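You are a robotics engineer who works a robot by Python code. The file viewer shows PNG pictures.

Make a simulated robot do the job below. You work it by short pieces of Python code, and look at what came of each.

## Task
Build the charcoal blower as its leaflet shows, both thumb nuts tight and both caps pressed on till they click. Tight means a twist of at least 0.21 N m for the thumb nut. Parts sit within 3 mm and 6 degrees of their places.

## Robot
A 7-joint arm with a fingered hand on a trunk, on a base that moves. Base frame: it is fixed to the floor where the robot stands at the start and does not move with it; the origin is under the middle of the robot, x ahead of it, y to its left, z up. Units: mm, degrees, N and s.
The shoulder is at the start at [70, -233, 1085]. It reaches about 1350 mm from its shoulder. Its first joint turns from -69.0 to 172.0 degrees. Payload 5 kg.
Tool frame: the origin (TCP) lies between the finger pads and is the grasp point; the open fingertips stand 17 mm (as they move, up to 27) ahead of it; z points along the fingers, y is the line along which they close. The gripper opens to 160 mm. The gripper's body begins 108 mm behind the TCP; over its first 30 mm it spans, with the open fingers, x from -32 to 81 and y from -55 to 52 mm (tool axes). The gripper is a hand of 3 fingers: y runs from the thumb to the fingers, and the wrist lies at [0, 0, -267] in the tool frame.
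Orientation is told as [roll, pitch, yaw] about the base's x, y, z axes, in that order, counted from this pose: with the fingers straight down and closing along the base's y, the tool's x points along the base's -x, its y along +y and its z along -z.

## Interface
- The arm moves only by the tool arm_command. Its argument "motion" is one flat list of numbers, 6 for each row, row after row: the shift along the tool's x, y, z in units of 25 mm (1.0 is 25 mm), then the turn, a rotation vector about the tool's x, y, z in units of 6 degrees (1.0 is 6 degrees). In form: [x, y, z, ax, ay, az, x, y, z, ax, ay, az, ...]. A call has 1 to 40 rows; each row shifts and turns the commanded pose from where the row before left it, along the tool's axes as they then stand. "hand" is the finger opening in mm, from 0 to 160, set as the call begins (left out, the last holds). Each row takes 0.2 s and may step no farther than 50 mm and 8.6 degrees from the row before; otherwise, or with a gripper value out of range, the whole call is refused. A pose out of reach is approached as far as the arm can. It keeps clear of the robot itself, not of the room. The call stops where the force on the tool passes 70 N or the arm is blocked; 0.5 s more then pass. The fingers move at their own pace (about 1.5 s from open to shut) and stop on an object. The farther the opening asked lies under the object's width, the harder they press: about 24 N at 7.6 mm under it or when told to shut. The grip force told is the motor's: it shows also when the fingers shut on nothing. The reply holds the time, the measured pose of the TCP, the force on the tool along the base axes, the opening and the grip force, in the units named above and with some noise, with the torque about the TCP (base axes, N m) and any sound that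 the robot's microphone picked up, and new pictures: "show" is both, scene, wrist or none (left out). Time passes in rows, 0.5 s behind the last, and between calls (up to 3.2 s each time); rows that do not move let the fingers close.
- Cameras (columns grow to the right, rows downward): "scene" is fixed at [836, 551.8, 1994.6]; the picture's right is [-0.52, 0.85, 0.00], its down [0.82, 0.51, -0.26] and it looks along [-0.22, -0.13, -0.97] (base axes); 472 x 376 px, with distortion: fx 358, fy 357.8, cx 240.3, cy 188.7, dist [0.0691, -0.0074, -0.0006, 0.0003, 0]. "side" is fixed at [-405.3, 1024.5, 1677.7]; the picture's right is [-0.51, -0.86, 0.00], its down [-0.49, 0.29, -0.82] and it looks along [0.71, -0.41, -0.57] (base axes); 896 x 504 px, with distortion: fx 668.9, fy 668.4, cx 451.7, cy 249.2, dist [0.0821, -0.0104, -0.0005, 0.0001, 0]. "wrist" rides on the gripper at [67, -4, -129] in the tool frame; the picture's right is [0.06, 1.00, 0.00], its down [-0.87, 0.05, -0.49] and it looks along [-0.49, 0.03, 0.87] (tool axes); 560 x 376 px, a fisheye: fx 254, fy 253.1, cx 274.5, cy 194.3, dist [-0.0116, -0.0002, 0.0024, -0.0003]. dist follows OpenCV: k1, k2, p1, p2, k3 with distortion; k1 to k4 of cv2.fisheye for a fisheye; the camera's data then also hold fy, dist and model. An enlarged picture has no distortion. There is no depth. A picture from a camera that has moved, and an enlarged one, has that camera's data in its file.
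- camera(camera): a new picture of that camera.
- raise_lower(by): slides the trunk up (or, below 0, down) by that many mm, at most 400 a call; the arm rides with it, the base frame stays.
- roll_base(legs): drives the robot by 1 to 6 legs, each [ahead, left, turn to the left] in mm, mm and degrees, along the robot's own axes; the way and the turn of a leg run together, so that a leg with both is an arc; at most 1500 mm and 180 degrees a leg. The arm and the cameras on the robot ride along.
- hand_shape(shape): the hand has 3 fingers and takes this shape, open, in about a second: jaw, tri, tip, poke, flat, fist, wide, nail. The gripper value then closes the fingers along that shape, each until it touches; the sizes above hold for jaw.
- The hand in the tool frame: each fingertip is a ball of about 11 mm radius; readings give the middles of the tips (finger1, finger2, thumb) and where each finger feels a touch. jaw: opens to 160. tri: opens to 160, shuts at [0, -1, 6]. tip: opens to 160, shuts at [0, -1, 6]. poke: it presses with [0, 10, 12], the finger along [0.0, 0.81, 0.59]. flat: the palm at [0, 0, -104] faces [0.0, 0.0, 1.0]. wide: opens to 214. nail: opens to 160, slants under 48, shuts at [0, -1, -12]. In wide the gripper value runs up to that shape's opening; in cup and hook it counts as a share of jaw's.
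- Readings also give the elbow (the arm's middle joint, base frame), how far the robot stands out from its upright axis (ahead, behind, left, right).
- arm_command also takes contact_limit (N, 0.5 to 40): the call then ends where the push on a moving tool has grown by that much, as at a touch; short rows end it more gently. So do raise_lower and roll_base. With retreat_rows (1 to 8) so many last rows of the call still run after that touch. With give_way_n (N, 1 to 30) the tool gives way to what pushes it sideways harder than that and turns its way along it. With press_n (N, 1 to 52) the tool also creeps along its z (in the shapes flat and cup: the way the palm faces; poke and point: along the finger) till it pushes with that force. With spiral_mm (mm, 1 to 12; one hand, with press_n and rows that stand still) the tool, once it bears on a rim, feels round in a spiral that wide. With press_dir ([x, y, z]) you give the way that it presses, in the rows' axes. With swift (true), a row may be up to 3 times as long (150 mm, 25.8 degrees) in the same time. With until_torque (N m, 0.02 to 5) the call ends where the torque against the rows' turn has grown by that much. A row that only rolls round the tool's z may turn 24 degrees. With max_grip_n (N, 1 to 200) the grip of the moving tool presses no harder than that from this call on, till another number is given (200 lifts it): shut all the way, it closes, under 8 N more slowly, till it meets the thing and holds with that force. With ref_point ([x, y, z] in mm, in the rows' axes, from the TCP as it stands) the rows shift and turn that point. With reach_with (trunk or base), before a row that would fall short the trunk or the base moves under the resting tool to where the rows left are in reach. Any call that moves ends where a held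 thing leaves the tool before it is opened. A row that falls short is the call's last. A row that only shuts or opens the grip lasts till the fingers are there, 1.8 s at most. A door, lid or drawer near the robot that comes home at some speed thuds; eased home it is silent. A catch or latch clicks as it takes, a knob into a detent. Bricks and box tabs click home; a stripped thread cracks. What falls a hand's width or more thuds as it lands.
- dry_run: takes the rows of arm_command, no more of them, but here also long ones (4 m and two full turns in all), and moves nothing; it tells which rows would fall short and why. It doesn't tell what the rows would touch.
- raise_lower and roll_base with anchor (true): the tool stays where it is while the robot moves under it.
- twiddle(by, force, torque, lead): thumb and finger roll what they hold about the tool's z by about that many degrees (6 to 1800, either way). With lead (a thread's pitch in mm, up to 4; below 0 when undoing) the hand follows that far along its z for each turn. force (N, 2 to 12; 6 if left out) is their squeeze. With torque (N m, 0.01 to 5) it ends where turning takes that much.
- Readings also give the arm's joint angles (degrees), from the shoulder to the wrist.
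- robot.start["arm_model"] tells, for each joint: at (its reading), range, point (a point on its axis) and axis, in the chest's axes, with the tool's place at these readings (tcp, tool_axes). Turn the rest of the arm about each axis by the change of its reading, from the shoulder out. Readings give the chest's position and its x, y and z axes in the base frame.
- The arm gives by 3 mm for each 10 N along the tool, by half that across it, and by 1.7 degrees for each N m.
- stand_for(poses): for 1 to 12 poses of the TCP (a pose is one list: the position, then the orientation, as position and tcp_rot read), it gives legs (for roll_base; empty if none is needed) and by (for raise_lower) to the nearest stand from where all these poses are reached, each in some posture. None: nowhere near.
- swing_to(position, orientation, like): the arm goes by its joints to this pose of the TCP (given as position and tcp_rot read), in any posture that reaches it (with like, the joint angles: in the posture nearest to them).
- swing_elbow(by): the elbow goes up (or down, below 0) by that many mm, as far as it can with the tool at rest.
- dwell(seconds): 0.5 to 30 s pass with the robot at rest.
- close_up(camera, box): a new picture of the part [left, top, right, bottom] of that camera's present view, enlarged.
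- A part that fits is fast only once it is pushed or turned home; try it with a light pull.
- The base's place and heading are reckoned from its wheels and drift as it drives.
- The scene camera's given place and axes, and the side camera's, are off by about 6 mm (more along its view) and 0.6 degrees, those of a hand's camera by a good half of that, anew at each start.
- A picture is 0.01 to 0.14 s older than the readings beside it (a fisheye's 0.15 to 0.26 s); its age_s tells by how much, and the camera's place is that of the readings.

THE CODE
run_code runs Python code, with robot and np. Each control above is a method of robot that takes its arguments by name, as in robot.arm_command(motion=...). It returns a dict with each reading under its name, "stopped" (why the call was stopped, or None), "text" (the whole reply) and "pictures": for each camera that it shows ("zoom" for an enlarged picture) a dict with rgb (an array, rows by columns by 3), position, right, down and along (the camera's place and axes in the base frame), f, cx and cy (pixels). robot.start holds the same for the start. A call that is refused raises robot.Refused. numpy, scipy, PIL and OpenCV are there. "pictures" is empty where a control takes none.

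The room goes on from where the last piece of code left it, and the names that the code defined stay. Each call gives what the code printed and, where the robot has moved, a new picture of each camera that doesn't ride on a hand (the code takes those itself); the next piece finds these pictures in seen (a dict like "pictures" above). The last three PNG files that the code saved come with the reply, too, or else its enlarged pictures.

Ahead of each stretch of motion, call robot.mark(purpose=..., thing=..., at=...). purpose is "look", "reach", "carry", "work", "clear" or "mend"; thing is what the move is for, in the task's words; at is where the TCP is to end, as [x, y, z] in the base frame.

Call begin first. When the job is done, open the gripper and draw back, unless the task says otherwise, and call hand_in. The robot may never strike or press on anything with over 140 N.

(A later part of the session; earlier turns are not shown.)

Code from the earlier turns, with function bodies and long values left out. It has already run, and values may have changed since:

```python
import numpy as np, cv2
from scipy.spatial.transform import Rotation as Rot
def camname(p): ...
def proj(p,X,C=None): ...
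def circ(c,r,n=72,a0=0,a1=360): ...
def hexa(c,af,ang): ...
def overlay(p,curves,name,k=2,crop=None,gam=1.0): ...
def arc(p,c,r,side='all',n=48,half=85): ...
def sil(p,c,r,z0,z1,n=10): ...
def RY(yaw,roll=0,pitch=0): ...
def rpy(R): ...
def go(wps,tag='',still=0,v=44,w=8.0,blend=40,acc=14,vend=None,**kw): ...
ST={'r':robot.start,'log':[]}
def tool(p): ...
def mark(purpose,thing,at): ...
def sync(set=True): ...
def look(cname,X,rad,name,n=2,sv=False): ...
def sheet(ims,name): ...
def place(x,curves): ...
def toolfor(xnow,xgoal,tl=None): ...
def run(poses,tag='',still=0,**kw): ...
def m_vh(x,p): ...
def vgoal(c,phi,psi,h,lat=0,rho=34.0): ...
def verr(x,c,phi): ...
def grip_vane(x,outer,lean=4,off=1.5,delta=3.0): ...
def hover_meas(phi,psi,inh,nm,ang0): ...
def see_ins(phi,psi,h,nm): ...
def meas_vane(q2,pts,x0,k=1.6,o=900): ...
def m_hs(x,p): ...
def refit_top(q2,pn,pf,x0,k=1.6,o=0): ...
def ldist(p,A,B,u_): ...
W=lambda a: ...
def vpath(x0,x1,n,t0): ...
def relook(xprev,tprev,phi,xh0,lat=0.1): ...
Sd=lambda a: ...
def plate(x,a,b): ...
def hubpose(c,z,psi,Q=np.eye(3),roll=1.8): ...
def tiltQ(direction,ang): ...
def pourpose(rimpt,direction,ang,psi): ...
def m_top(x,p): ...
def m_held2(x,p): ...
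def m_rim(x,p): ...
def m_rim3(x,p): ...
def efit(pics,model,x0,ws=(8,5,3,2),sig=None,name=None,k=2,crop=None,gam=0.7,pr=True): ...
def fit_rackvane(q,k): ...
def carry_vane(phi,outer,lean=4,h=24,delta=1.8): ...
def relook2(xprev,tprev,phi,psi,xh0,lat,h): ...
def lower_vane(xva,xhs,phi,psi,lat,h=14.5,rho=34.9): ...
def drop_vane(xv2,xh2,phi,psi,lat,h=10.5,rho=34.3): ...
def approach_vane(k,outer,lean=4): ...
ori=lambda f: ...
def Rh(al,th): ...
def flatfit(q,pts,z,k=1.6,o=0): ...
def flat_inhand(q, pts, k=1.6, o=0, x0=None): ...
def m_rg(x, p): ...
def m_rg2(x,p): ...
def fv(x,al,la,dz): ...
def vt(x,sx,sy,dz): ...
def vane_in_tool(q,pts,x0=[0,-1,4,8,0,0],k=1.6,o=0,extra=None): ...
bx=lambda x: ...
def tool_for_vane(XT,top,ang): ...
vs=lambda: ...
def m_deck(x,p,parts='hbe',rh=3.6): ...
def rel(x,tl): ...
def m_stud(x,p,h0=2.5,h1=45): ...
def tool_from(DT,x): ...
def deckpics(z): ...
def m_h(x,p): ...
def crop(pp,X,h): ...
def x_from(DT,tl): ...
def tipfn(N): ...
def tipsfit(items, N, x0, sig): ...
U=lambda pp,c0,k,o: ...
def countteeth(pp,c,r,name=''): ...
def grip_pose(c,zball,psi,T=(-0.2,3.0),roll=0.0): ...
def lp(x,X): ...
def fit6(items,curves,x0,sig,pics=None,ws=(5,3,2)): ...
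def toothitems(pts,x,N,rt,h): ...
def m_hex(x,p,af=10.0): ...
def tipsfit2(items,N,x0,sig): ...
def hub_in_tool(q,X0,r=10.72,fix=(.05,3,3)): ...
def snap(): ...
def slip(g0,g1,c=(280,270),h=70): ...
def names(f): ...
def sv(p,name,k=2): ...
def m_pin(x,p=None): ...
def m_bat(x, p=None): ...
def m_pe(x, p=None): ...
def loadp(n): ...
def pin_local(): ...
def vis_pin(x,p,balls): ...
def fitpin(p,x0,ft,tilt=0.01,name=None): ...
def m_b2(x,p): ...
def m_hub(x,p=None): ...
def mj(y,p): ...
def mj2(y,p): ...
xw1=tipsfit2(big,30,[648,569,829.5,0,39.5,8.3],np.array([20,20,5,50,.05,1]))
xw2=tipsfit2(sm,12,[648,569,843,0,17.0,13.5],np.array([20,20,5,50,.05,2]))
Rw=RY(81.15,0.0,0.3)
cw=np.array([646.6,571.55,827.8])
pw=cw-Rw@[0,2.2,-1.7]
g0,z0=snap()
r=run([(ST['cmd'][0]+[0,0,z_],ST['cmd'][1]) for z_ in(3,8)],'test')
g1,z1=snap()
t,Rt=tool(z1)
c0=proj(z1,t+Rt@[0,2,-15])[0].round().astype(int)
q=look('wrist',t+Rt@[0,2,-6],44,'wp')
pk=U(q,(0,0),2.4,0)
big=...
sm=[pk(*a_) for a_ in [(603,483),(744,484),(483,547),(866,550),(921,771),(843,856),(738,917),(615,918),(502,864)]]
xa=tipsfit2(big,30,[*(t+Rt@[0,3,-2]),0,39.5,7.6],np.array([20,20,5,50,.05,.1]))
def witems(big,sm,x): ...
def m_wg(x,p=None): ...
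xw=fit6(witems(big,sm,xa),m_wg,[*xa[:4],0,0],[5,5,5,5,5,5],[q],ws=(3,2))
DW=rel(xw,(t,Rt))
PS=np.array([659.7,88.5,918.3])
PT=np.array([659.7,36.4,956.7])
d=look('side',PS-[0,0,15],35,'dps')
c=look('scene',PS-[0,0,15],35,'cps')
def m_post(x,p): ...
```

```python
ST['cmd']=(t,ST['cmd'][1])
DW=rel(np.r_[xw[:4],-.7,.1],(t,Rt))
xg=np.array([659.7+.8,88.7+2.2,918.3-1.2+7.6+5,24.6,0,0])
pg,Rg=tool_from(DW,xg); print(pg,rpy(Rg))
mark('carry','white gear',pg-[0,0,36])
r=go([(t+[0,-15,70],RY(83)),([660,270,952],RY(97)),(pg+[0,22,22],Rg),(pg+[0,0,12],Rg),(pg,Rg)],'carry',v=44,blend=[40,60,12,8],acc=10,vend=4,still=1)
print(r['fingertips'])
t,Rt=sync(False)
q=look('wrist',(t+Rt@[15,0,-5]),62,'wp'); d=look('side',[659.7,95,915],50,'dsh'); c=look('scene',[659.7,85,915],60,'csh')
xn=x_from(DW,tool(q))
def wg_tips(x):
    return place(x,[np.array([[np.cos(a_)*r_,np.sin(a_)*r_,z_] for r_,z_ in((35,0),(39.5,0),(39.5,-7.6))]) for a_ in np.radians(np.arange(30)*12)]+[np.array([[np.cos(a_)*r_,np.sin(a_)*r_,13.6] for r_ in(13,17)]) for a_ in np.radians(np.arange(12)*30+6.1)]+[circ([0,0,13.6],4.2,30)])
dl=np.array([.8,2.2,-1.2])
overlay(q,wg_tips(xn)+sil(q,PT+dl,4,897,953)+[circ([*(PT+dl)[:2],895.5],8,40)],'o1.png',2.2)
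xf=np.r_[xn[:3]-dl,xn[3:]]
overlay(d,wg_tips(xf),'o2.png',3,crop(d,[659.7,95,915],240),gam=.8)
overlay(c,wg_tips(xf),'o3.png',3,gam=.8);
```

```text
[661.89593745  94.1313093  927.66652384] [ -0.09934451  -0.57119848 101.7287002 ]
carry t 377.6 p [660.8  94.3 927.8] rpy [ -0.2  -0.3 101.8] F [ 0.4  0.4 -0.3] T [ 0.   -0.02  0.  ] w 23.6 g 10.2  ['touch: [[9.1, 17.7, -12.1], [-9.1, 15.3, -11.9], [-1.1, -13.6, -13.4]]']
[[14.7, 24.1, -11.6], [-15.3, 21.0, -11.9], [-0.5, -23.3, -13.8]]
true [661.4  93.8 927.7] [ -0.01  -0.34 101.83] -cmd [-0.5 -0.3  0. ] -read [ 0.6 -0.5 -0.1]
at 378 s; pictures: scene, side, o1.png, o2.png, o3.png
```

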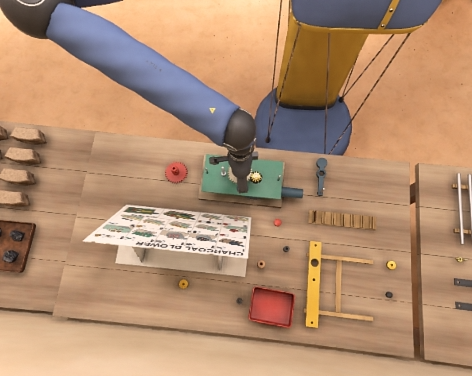

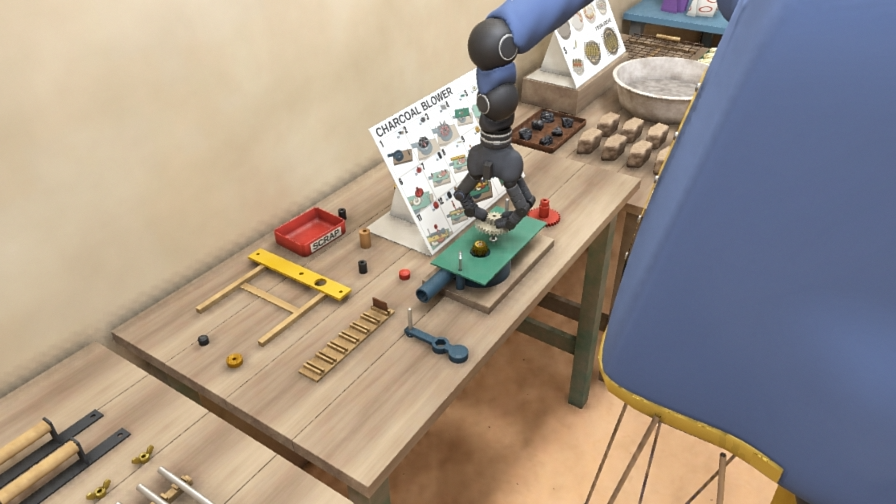

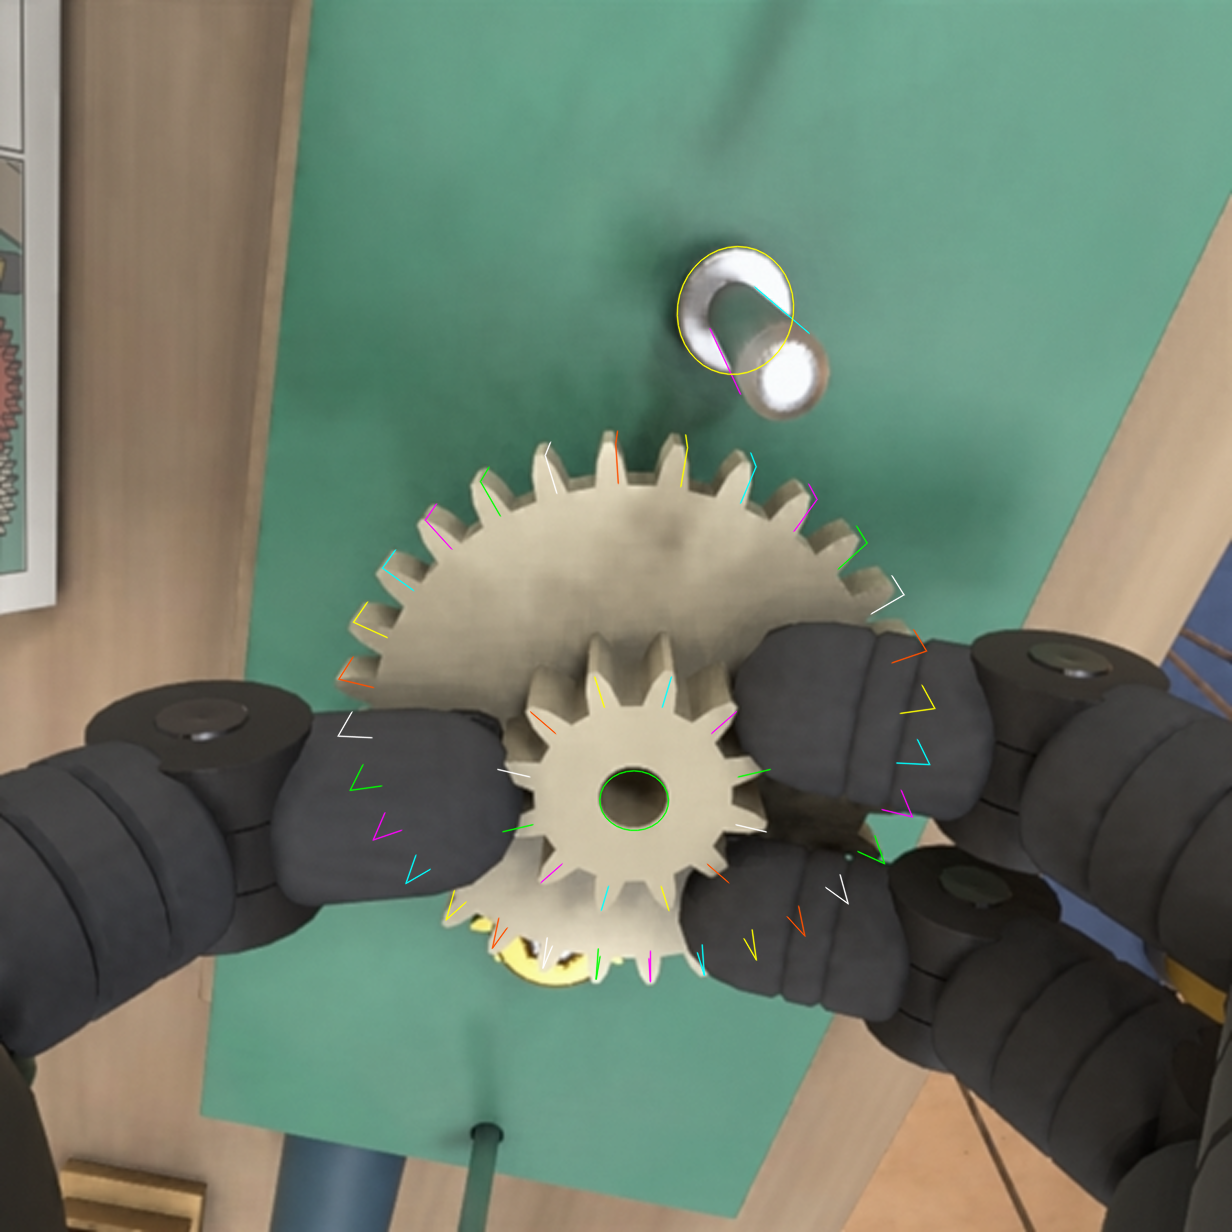

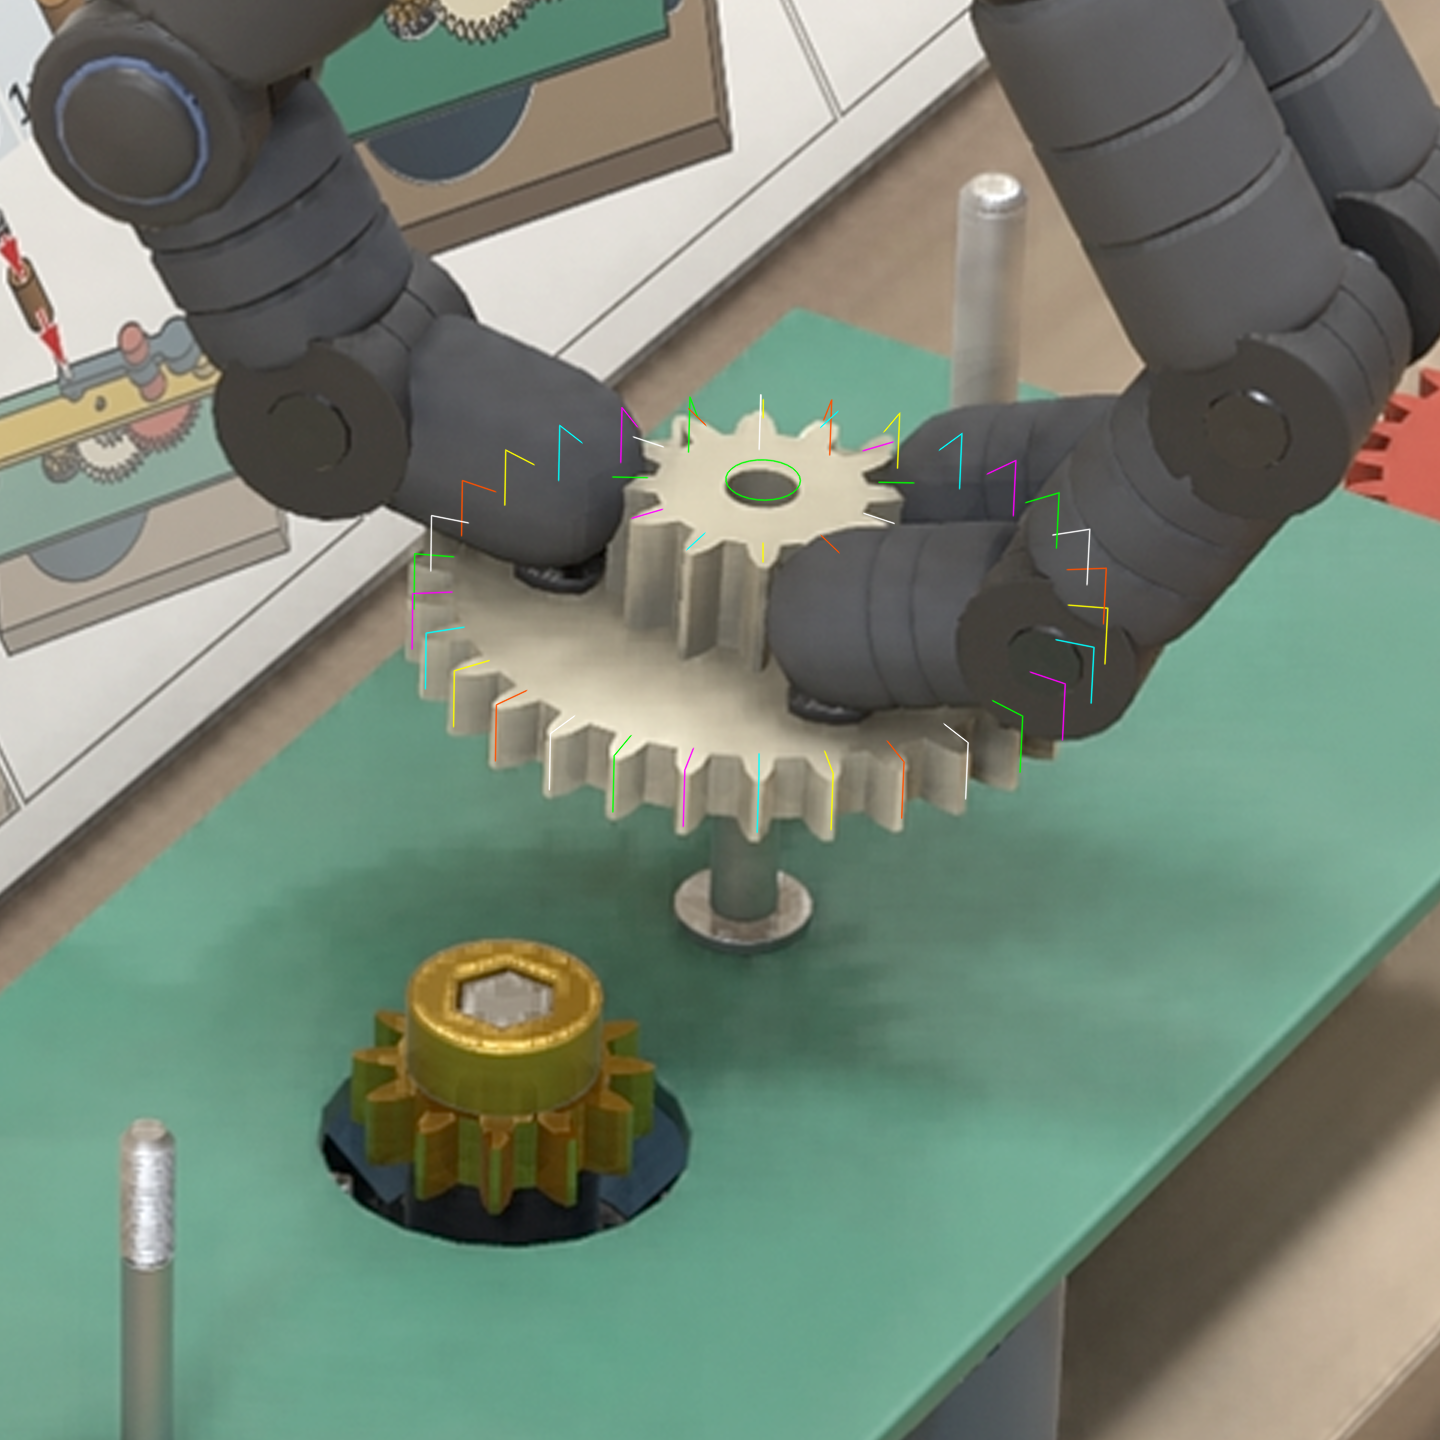

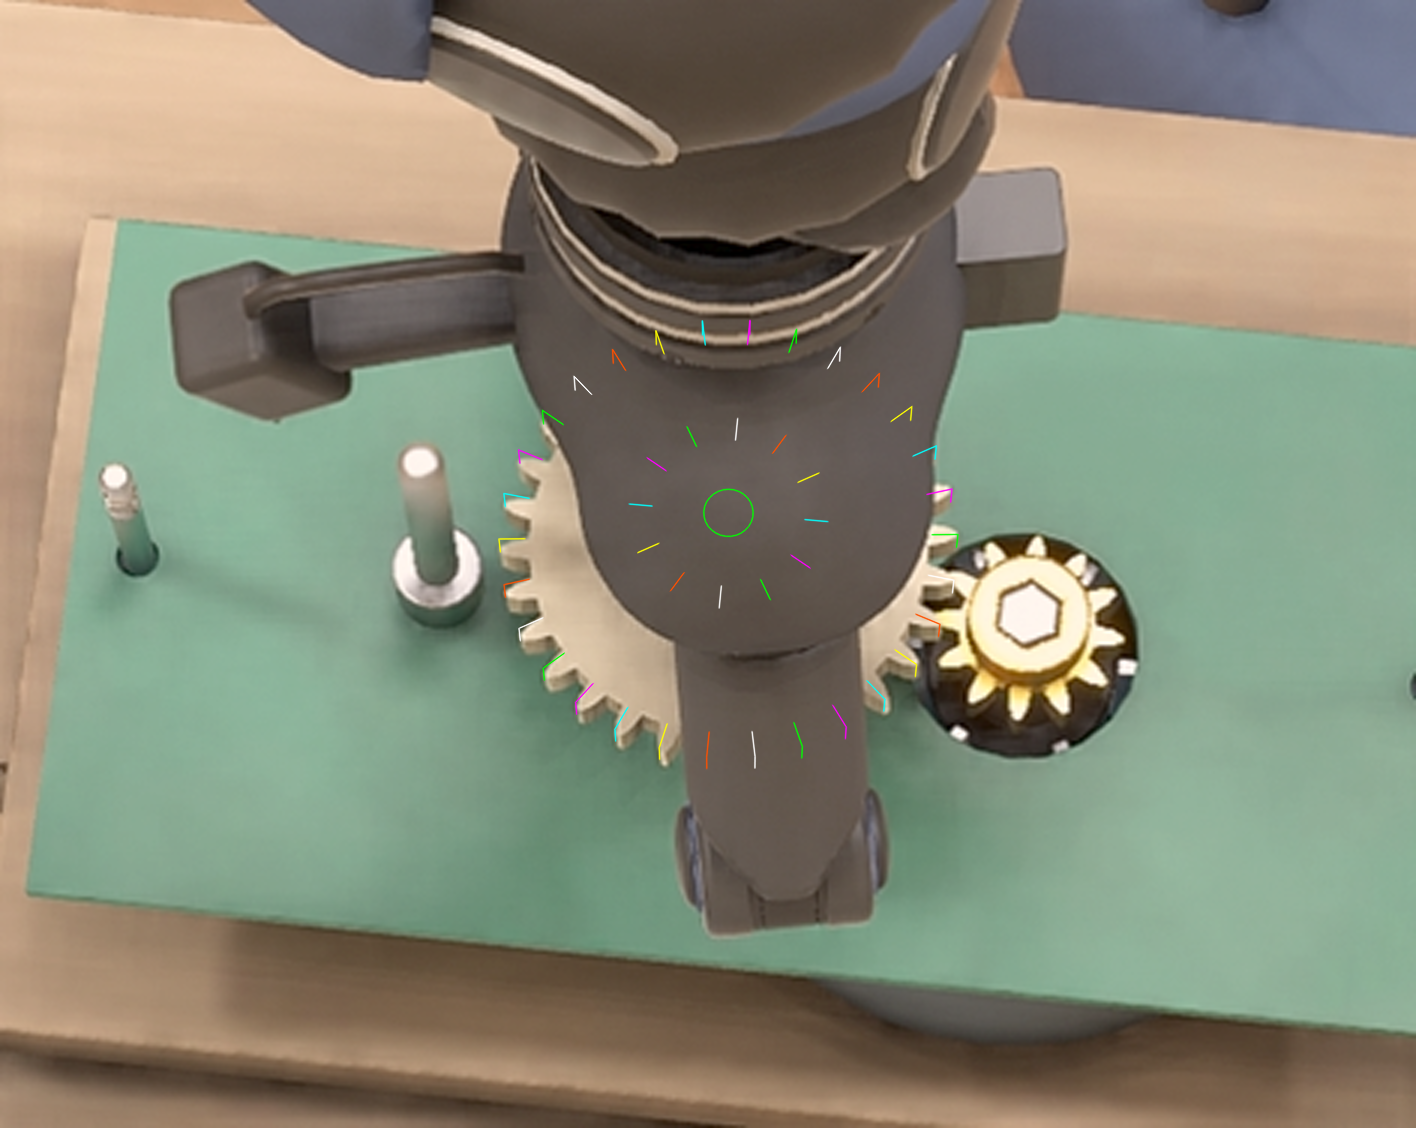

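```python
cd=crop(d,[659.7,95,915],240); pd_=U(d,cd[:2],3,0); pc=U(c,(0,0),3,0)
pts=[pd_(*a_) for a_ in [(757,778),(683,772),(831,774),(613,759),(549,737),(903,763),(493,709),(452,676)]]+[pd_(*a_,1) for a_ in [(756,838),(681,833),(830,836),(611,817),(548,795),(901,827),(492,766),(964,812),(450,732)]]
prof30=np.array([[35.2,2.1],[36,1.95],[36.8,1.72],[37.6,1.45],[38.4,1.13],[39.1,.82]])
def flanks(N,prof,ks,z=0,ph=0):
    L=[]
    for i in ks:
        a_=np.radians(360/N*i+ph);d_=np.array([np.cos(a_),np.sin(a_),0]);n=np.array([-d_[1],d_[0],0])
        for s in(1,-1): L.append(prof[:,:1]*d_+s*prof[:,1:]*n+[0,0,z])
    return L
def ks_for(x,N,az): return [int(round((a_-x[3])/(360/N))) for a_ in az]
def mwf(x,p):
    if camname(p)=='side': return place(x,[circ([0,0,13.6],4.2,30)])
    ks=ks_for(xf,30,[252,264,276,288,300,312,84,96])
    F=flanks(30,prof30,ks)
    # keep only the flanks that are true silhouettes (facing -u, away from the camera's foot point)
    F=place(x,F); return [f_ for i,f_ in enumerate(F) if f_[:,0].mean()<F[i^1][:,0].mean()]
xwf=fit6(toothitems(pts,xf,30,39.5,7.8),mwf,xf,[3,3,3,2,1.5,1.5],[d,c],ws=(4,3,2))
sheet([overlay(d,wg_tips(xwf),None,2.4,crop(d,xwf[:3],170),gam=.8),overlay(c,mwf(xwf,c),None,4,crop(c,xwf[:3],110),gam=.8)],'o1.png')
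# wrist: tall post
def mpt(x,p): return [circ([x[0],x[1],x[2]+897.0],8,40,60+90,420+60)[:30],circ([x[0],x[1],x[2]+954.3],4,24,20,200)]
xt=efit([q],mpt,[660.5,38.6,-1.2],ws=(5,3,2),sig=[3,3,1.5],name='o2.png',k=4,crop=[(280,80,420,220)])
pk=U(q,(0,0),2.2,0)
big=[pk(*a_) for a_ in [(608,444),(676,448),(540,457),(747,465),(475,484),(810,496),(420,523),(861,539),(377,572),(898,592),(349,627),(335,683),(446,924),(597,981),(650,983)]]
xa=tipsfit2(big,30,[*xn[:3],0,39.5,7.6],np.array([20,20,5,50,.05,.1])); xa[3]+=24 if xa[3]<6 else 12
xww=fit6(toothitems(big,xa,30,39.5,7.6),m_wg,[*xa[:4],0,0],[5,5,1,5,2,2],[q],ws=(3,2))
print('wrist rel', xww[:2]-xt[:2]-(np.array([659.7,88.7])-PT[:2]), 'fixed rel',xwf[:2]-[659.68,88.72])
```

```text
edges med 0.23
fit6 [659.85  88.44 929.27  25.55   1.65  -0.18] [ 0.8  0.3  0.7  0.1  0.7  1.2  0.3 -0.5  0.2 -0.4  0.1  1.5  0.7 -0.5 -0.1 -0.6 -0.2 -0.1  0.3 -0.7 -0.3 -0.   0.  -0.1 -0.4 -0.1 -0.6 -0.5  0.1  0.2 -0.5
 -1.8 -0.2  0.5]
fit [660.17  38.94  -5.75] n 50 med 0.46 inl 0.78
tips [660.35  90.83 929.74   1.48  39.5    7.6 ] 1.5
edges med 0.27
fit6 [660.31  90.97 929.15  25.39   0.91  -0.51] [ 0.2 -0.1  1.9 -0.8 -0.7 -0.2  0.3 -0.3 -0.1 -0.2 -0.8  0.   0.2 -0.1 -1.2 -0.1  0.7 -0.3 -1.  -1.3  0.6 -0.5  0.5  0.2 -0.1 -0.1 -0.3  0.1  0.4 -0.2]
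wrist rel [ 0.13885088 -0.26711935] fixed rel [ 0.166815   -0.28038129]
at 378 s; pictures: o1.png, o2.png
```

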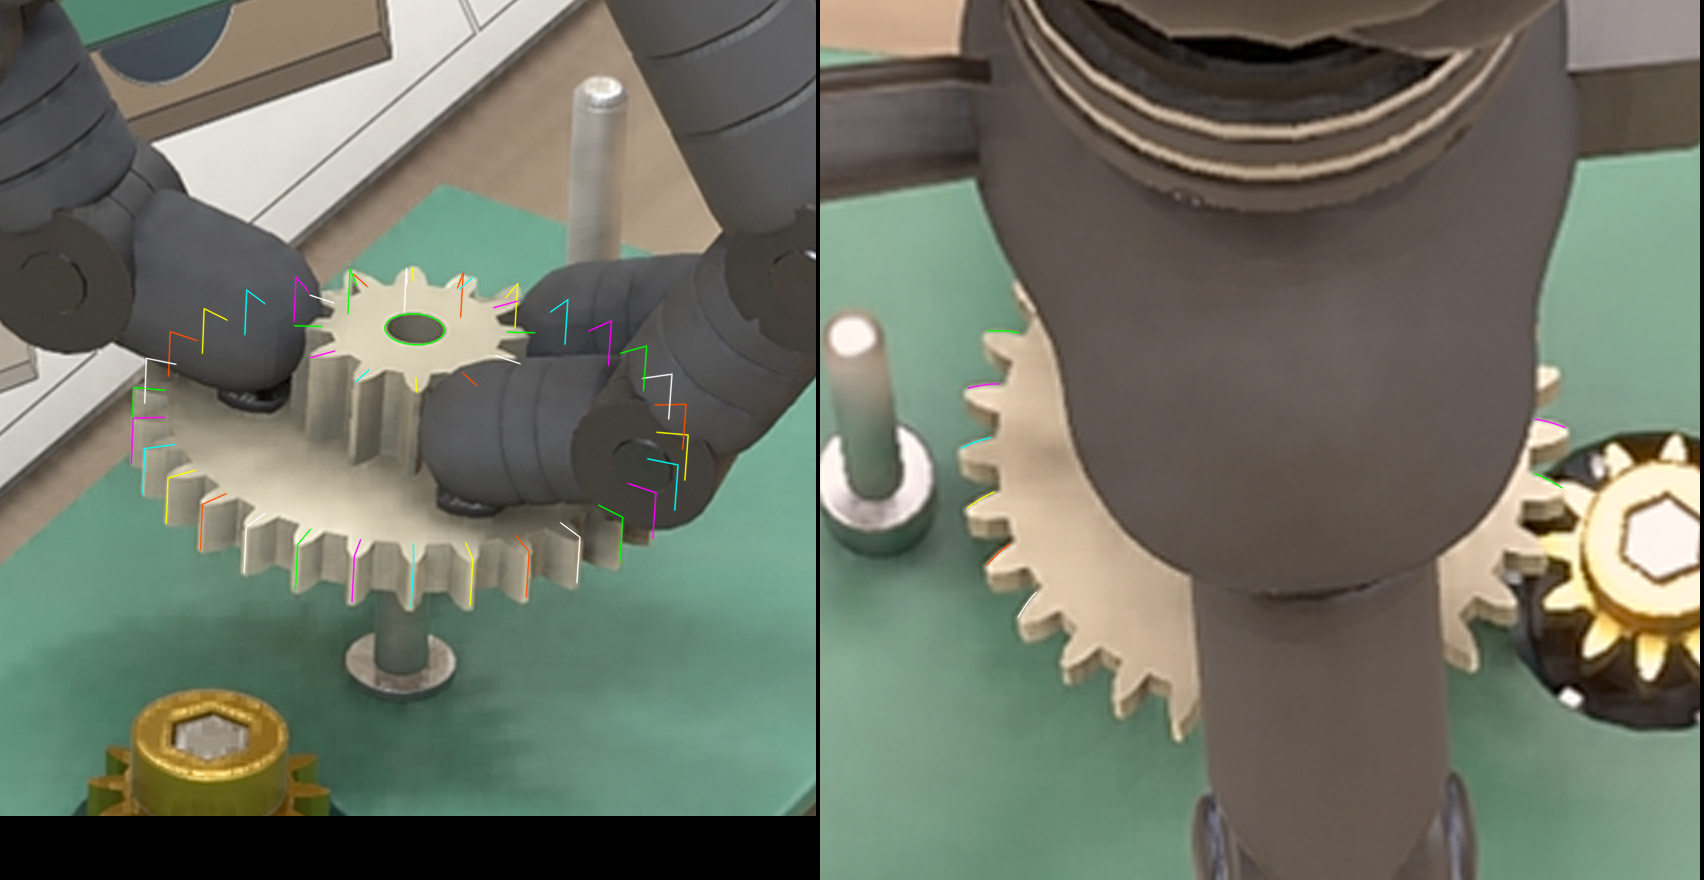

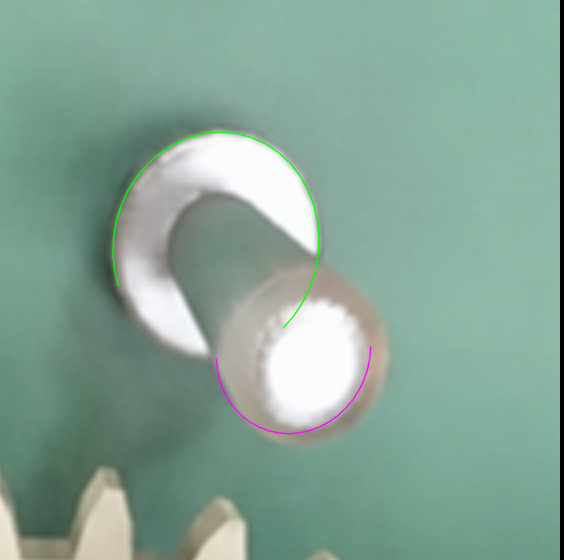

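```python
t,Rt=tool(q); Rc=ST['cmd'][1]
xnow=np.r_[xww[:3],25.45,1.25,-.3]; xgo=np.r_[xww[:3]+[-.15,.27,0],24.6,0,0]
p1,R1=toolfor(xnow,xgo,(t,Rc)); print(p1-t,rpy(R1))
ST['cmd']=(t,Rc)
mark('work','white gear',p1-[0,0,35])
ps=[(p1-[0,0,z_],R1) for z_ in (.8,2.5,4.5,7,10,14,18,22,25,27.5,30,32,34,35.5,36.5)]
r=run(ps,'insert',contact_limit=3)
t2,Rt2=sync(False); print('travel',t[2]-t2[2])
d=look('side',[659.7,105,895],50,'dsh'); c=look('scene',[659.7,95,895],60,'csh')
sheet([overlay(d,[],None,2.2,crop(d,[659.7,105,895],200),gam=.8),overlay(c,[],None,2.2,gam=.8)],'o1.png')
```

```text
[-0.11564715  0.22054932 -0.06815996] [  0.4484352    0.59174323 100.87552579]
insert t 381.4 p [661.1  95.2 892. ] rpy [  0.2   0.6 100.7] F [0.7 0.9 1.2] T [ 0.   -0.02  0.01] w 23.9 g 10.0 STOP stopped in row 15: the force on the tool changed by as much as was asked; the commanded pose now lies on the row's line, as far along as the tool got ['touch: [[8.8, 16.8, -11.9], [-9.0, 14.2, -12.8], [0.3, -14.3, -12.2]]']
true [661.6  94.6 892.2] [  0.1    0.58 100.89] -cmd [0.3 0.6 0.3] -read [ 0.5 -0.6  0.2]
travel 35.46045333672669
at 381 s; pictures: scene, side, o1.png
```

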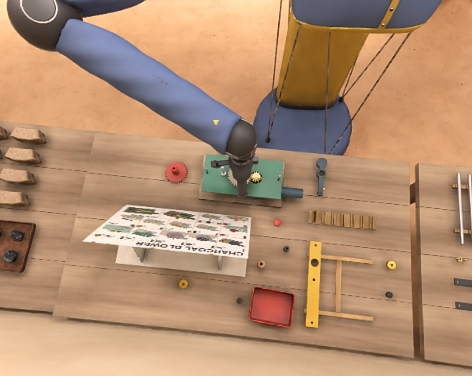

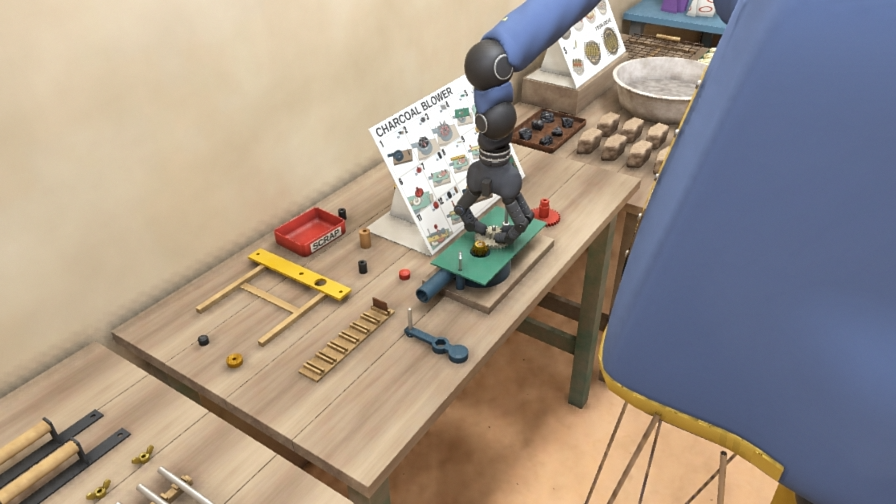

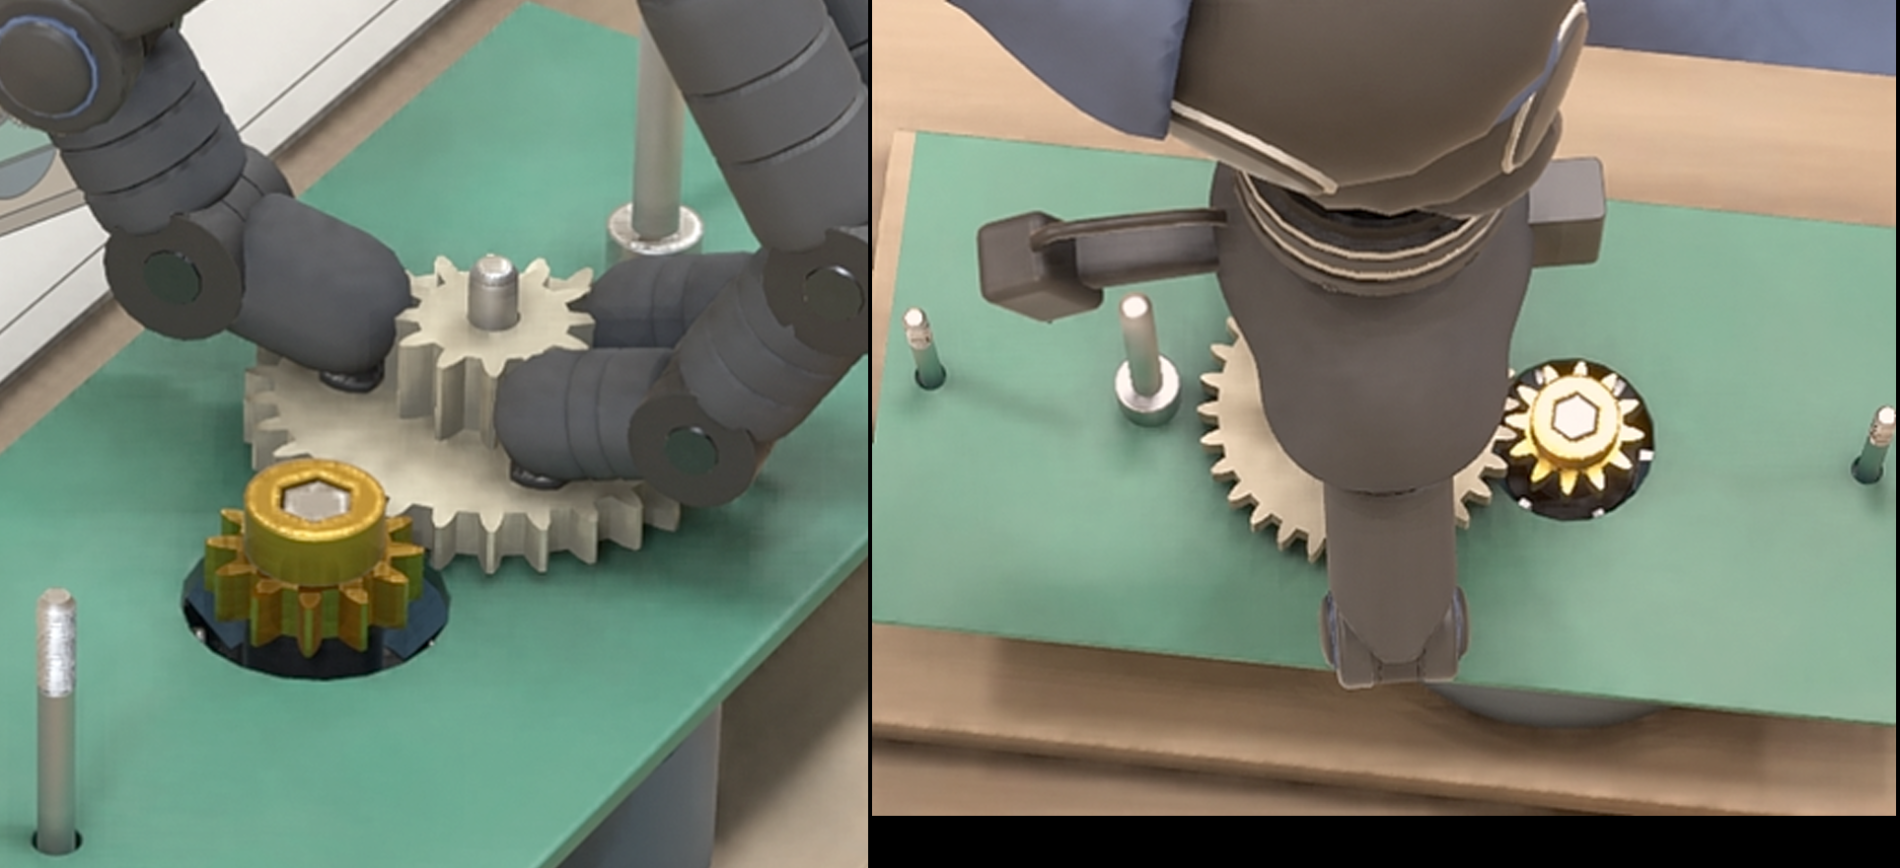

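```python
d=look('side',[653.5,-132,845],50,'drg'); c=look('scene',[653.5,-132,845],50,'crg')
def rg_model(x):  # origin: hex top centre, yaw = a hex corner
    L=[np.array([[np.cos(a_)*r_,np.sin(a_)*r_,z_] for r_,z_ in((35,-42),(39.5,-42),(39.5,-49.8))]) for a_ in np.radians(np.arange(30)*12)]
    return place(x,L+[hexa([0,0,0],17.3,0),circ([0,0,0],4.1,24),circ([0,0,-14.1],11.85,40)])
xr=np.array([653.5,-132,870.5,20.3,0,0])
sheet([overlay(d,rg_model(xr),None,2.4,crop(d,xr[:3]-[0,0,25],170),gam=.8),overlay(c,rg_model(xr),None,2.6,crop(c,xr[:3]-[0,0,25],170),gam=.8)],'o1.png')
```

```text
at 381 s; pictures: o1.png
```

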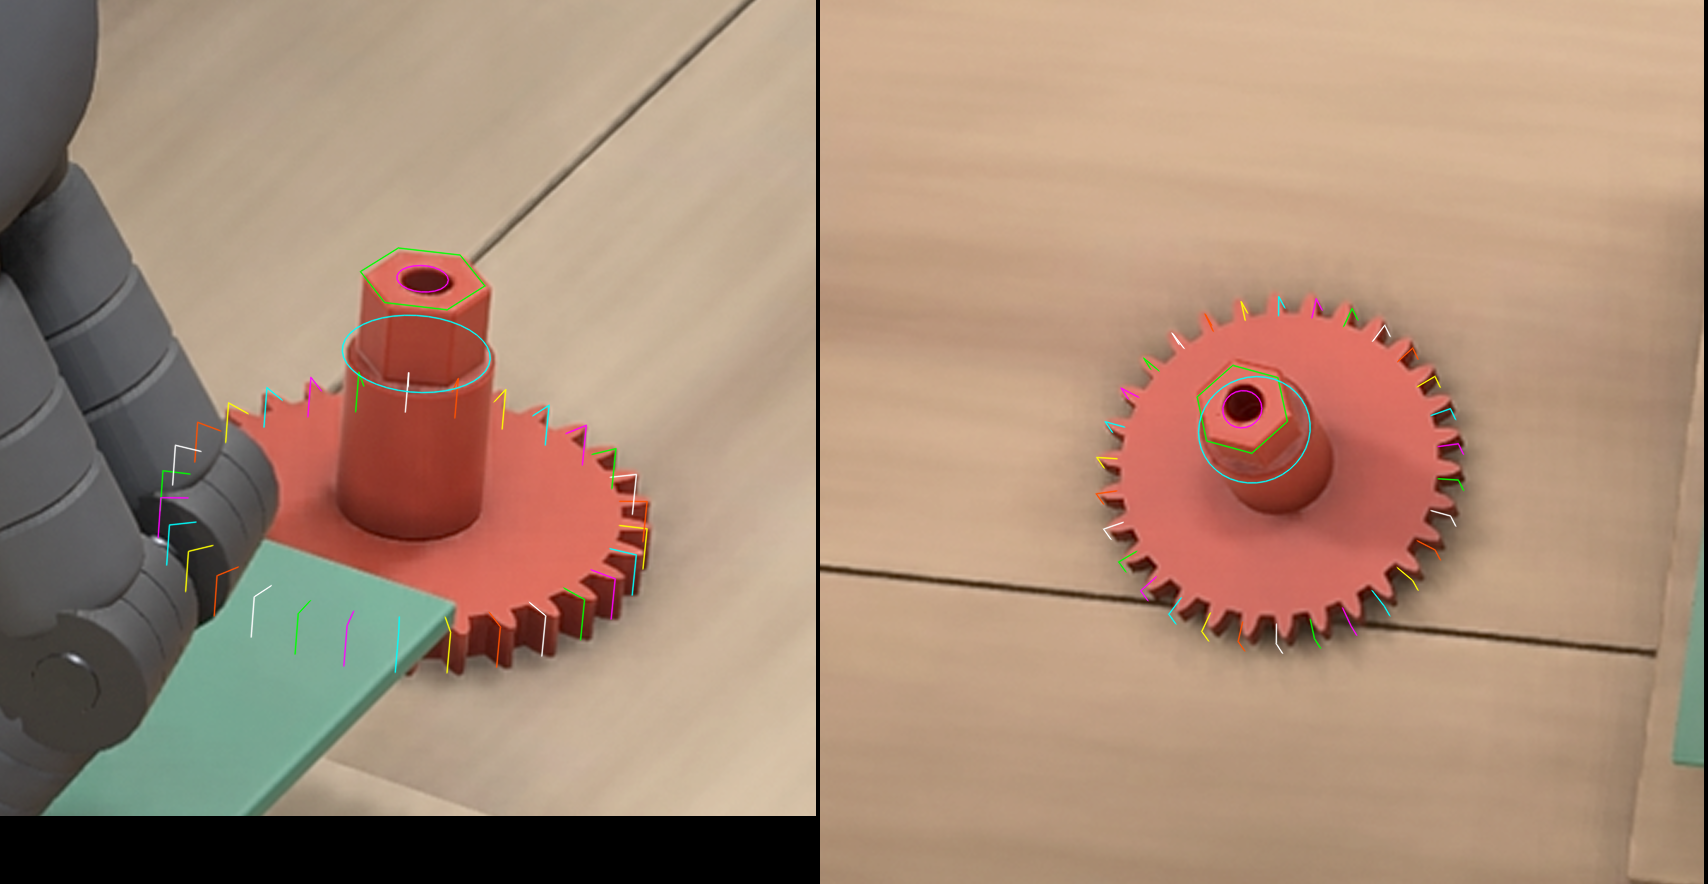

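```python
p0,R0_=ST['cmd']
mark('clear','white gear',p0+[0,0,70])
r=run([],'release',still=1,hand=34)
Rr=RY(115); pr=np.array([652.8+.8,-131.8+1.2,870.5-1.2])-Rr@[0,2.2,-34]
mark('reach','red gear',pr)
r=go([(p0+[0,0,82],RY(101)),([657,-60,972],RY(110)),(pr+[0,0,70],Rr),(pr,Rr)],'tored',v=40,blend=[14,45,32],vend=5,still=1)
t,Rt=sync(False)
q=look('wrist',t+Rt@[0,2,-12],50,'wp')
d2=look('side',[659.7,105,895],50,'dsh'); c2=look('scene',[659.7,95,895],60,'csh')
xr0=np.r_[t+Rt@[0,2.2,-34],21.8,0,0]
overlay(q,rg_model(xr0),'o1.png',2.4)
xwf=np.array([659.7,88.7,894.5,24.6,0,0])
sheet([overlay(d2,wg_tips(xwf),None,2.2,crop(d2,[659.7,105,895],200),gam=.8),overlay(c2,wg_tips(xwf),None,2.2,gam=.8)],'o2.png')
```

```text
release t 382.7 p [661.1  95.  892.1] rpy [  0.2   0.6 100.7] F [0.4 0.5 1.2] T [-0.02  0.02  0.01] w 32.5 g 0.0  ['mean force: [-0.07, -0.1, 0.68]', 'touch: [[8.4, 22.2, -1.9], -, -]']
tored t 386.3 p [ 656.4 -129.8  834.5] rpy [ -0.2  -0.2 114.8] F [ 0.6 -0.2  1.2] T [ 0.04 -0.02 -0.02] w 33.3 g 0.1  []
true [ 654.1 -129.4  834. ] [ -0.18  -0.2  114.69] -cmd [-1.5  0.3 -1.3] -read [-2.3  0.4 -0.5]
at 386 s; pictures: scene, side, o1.png, o2.png
```

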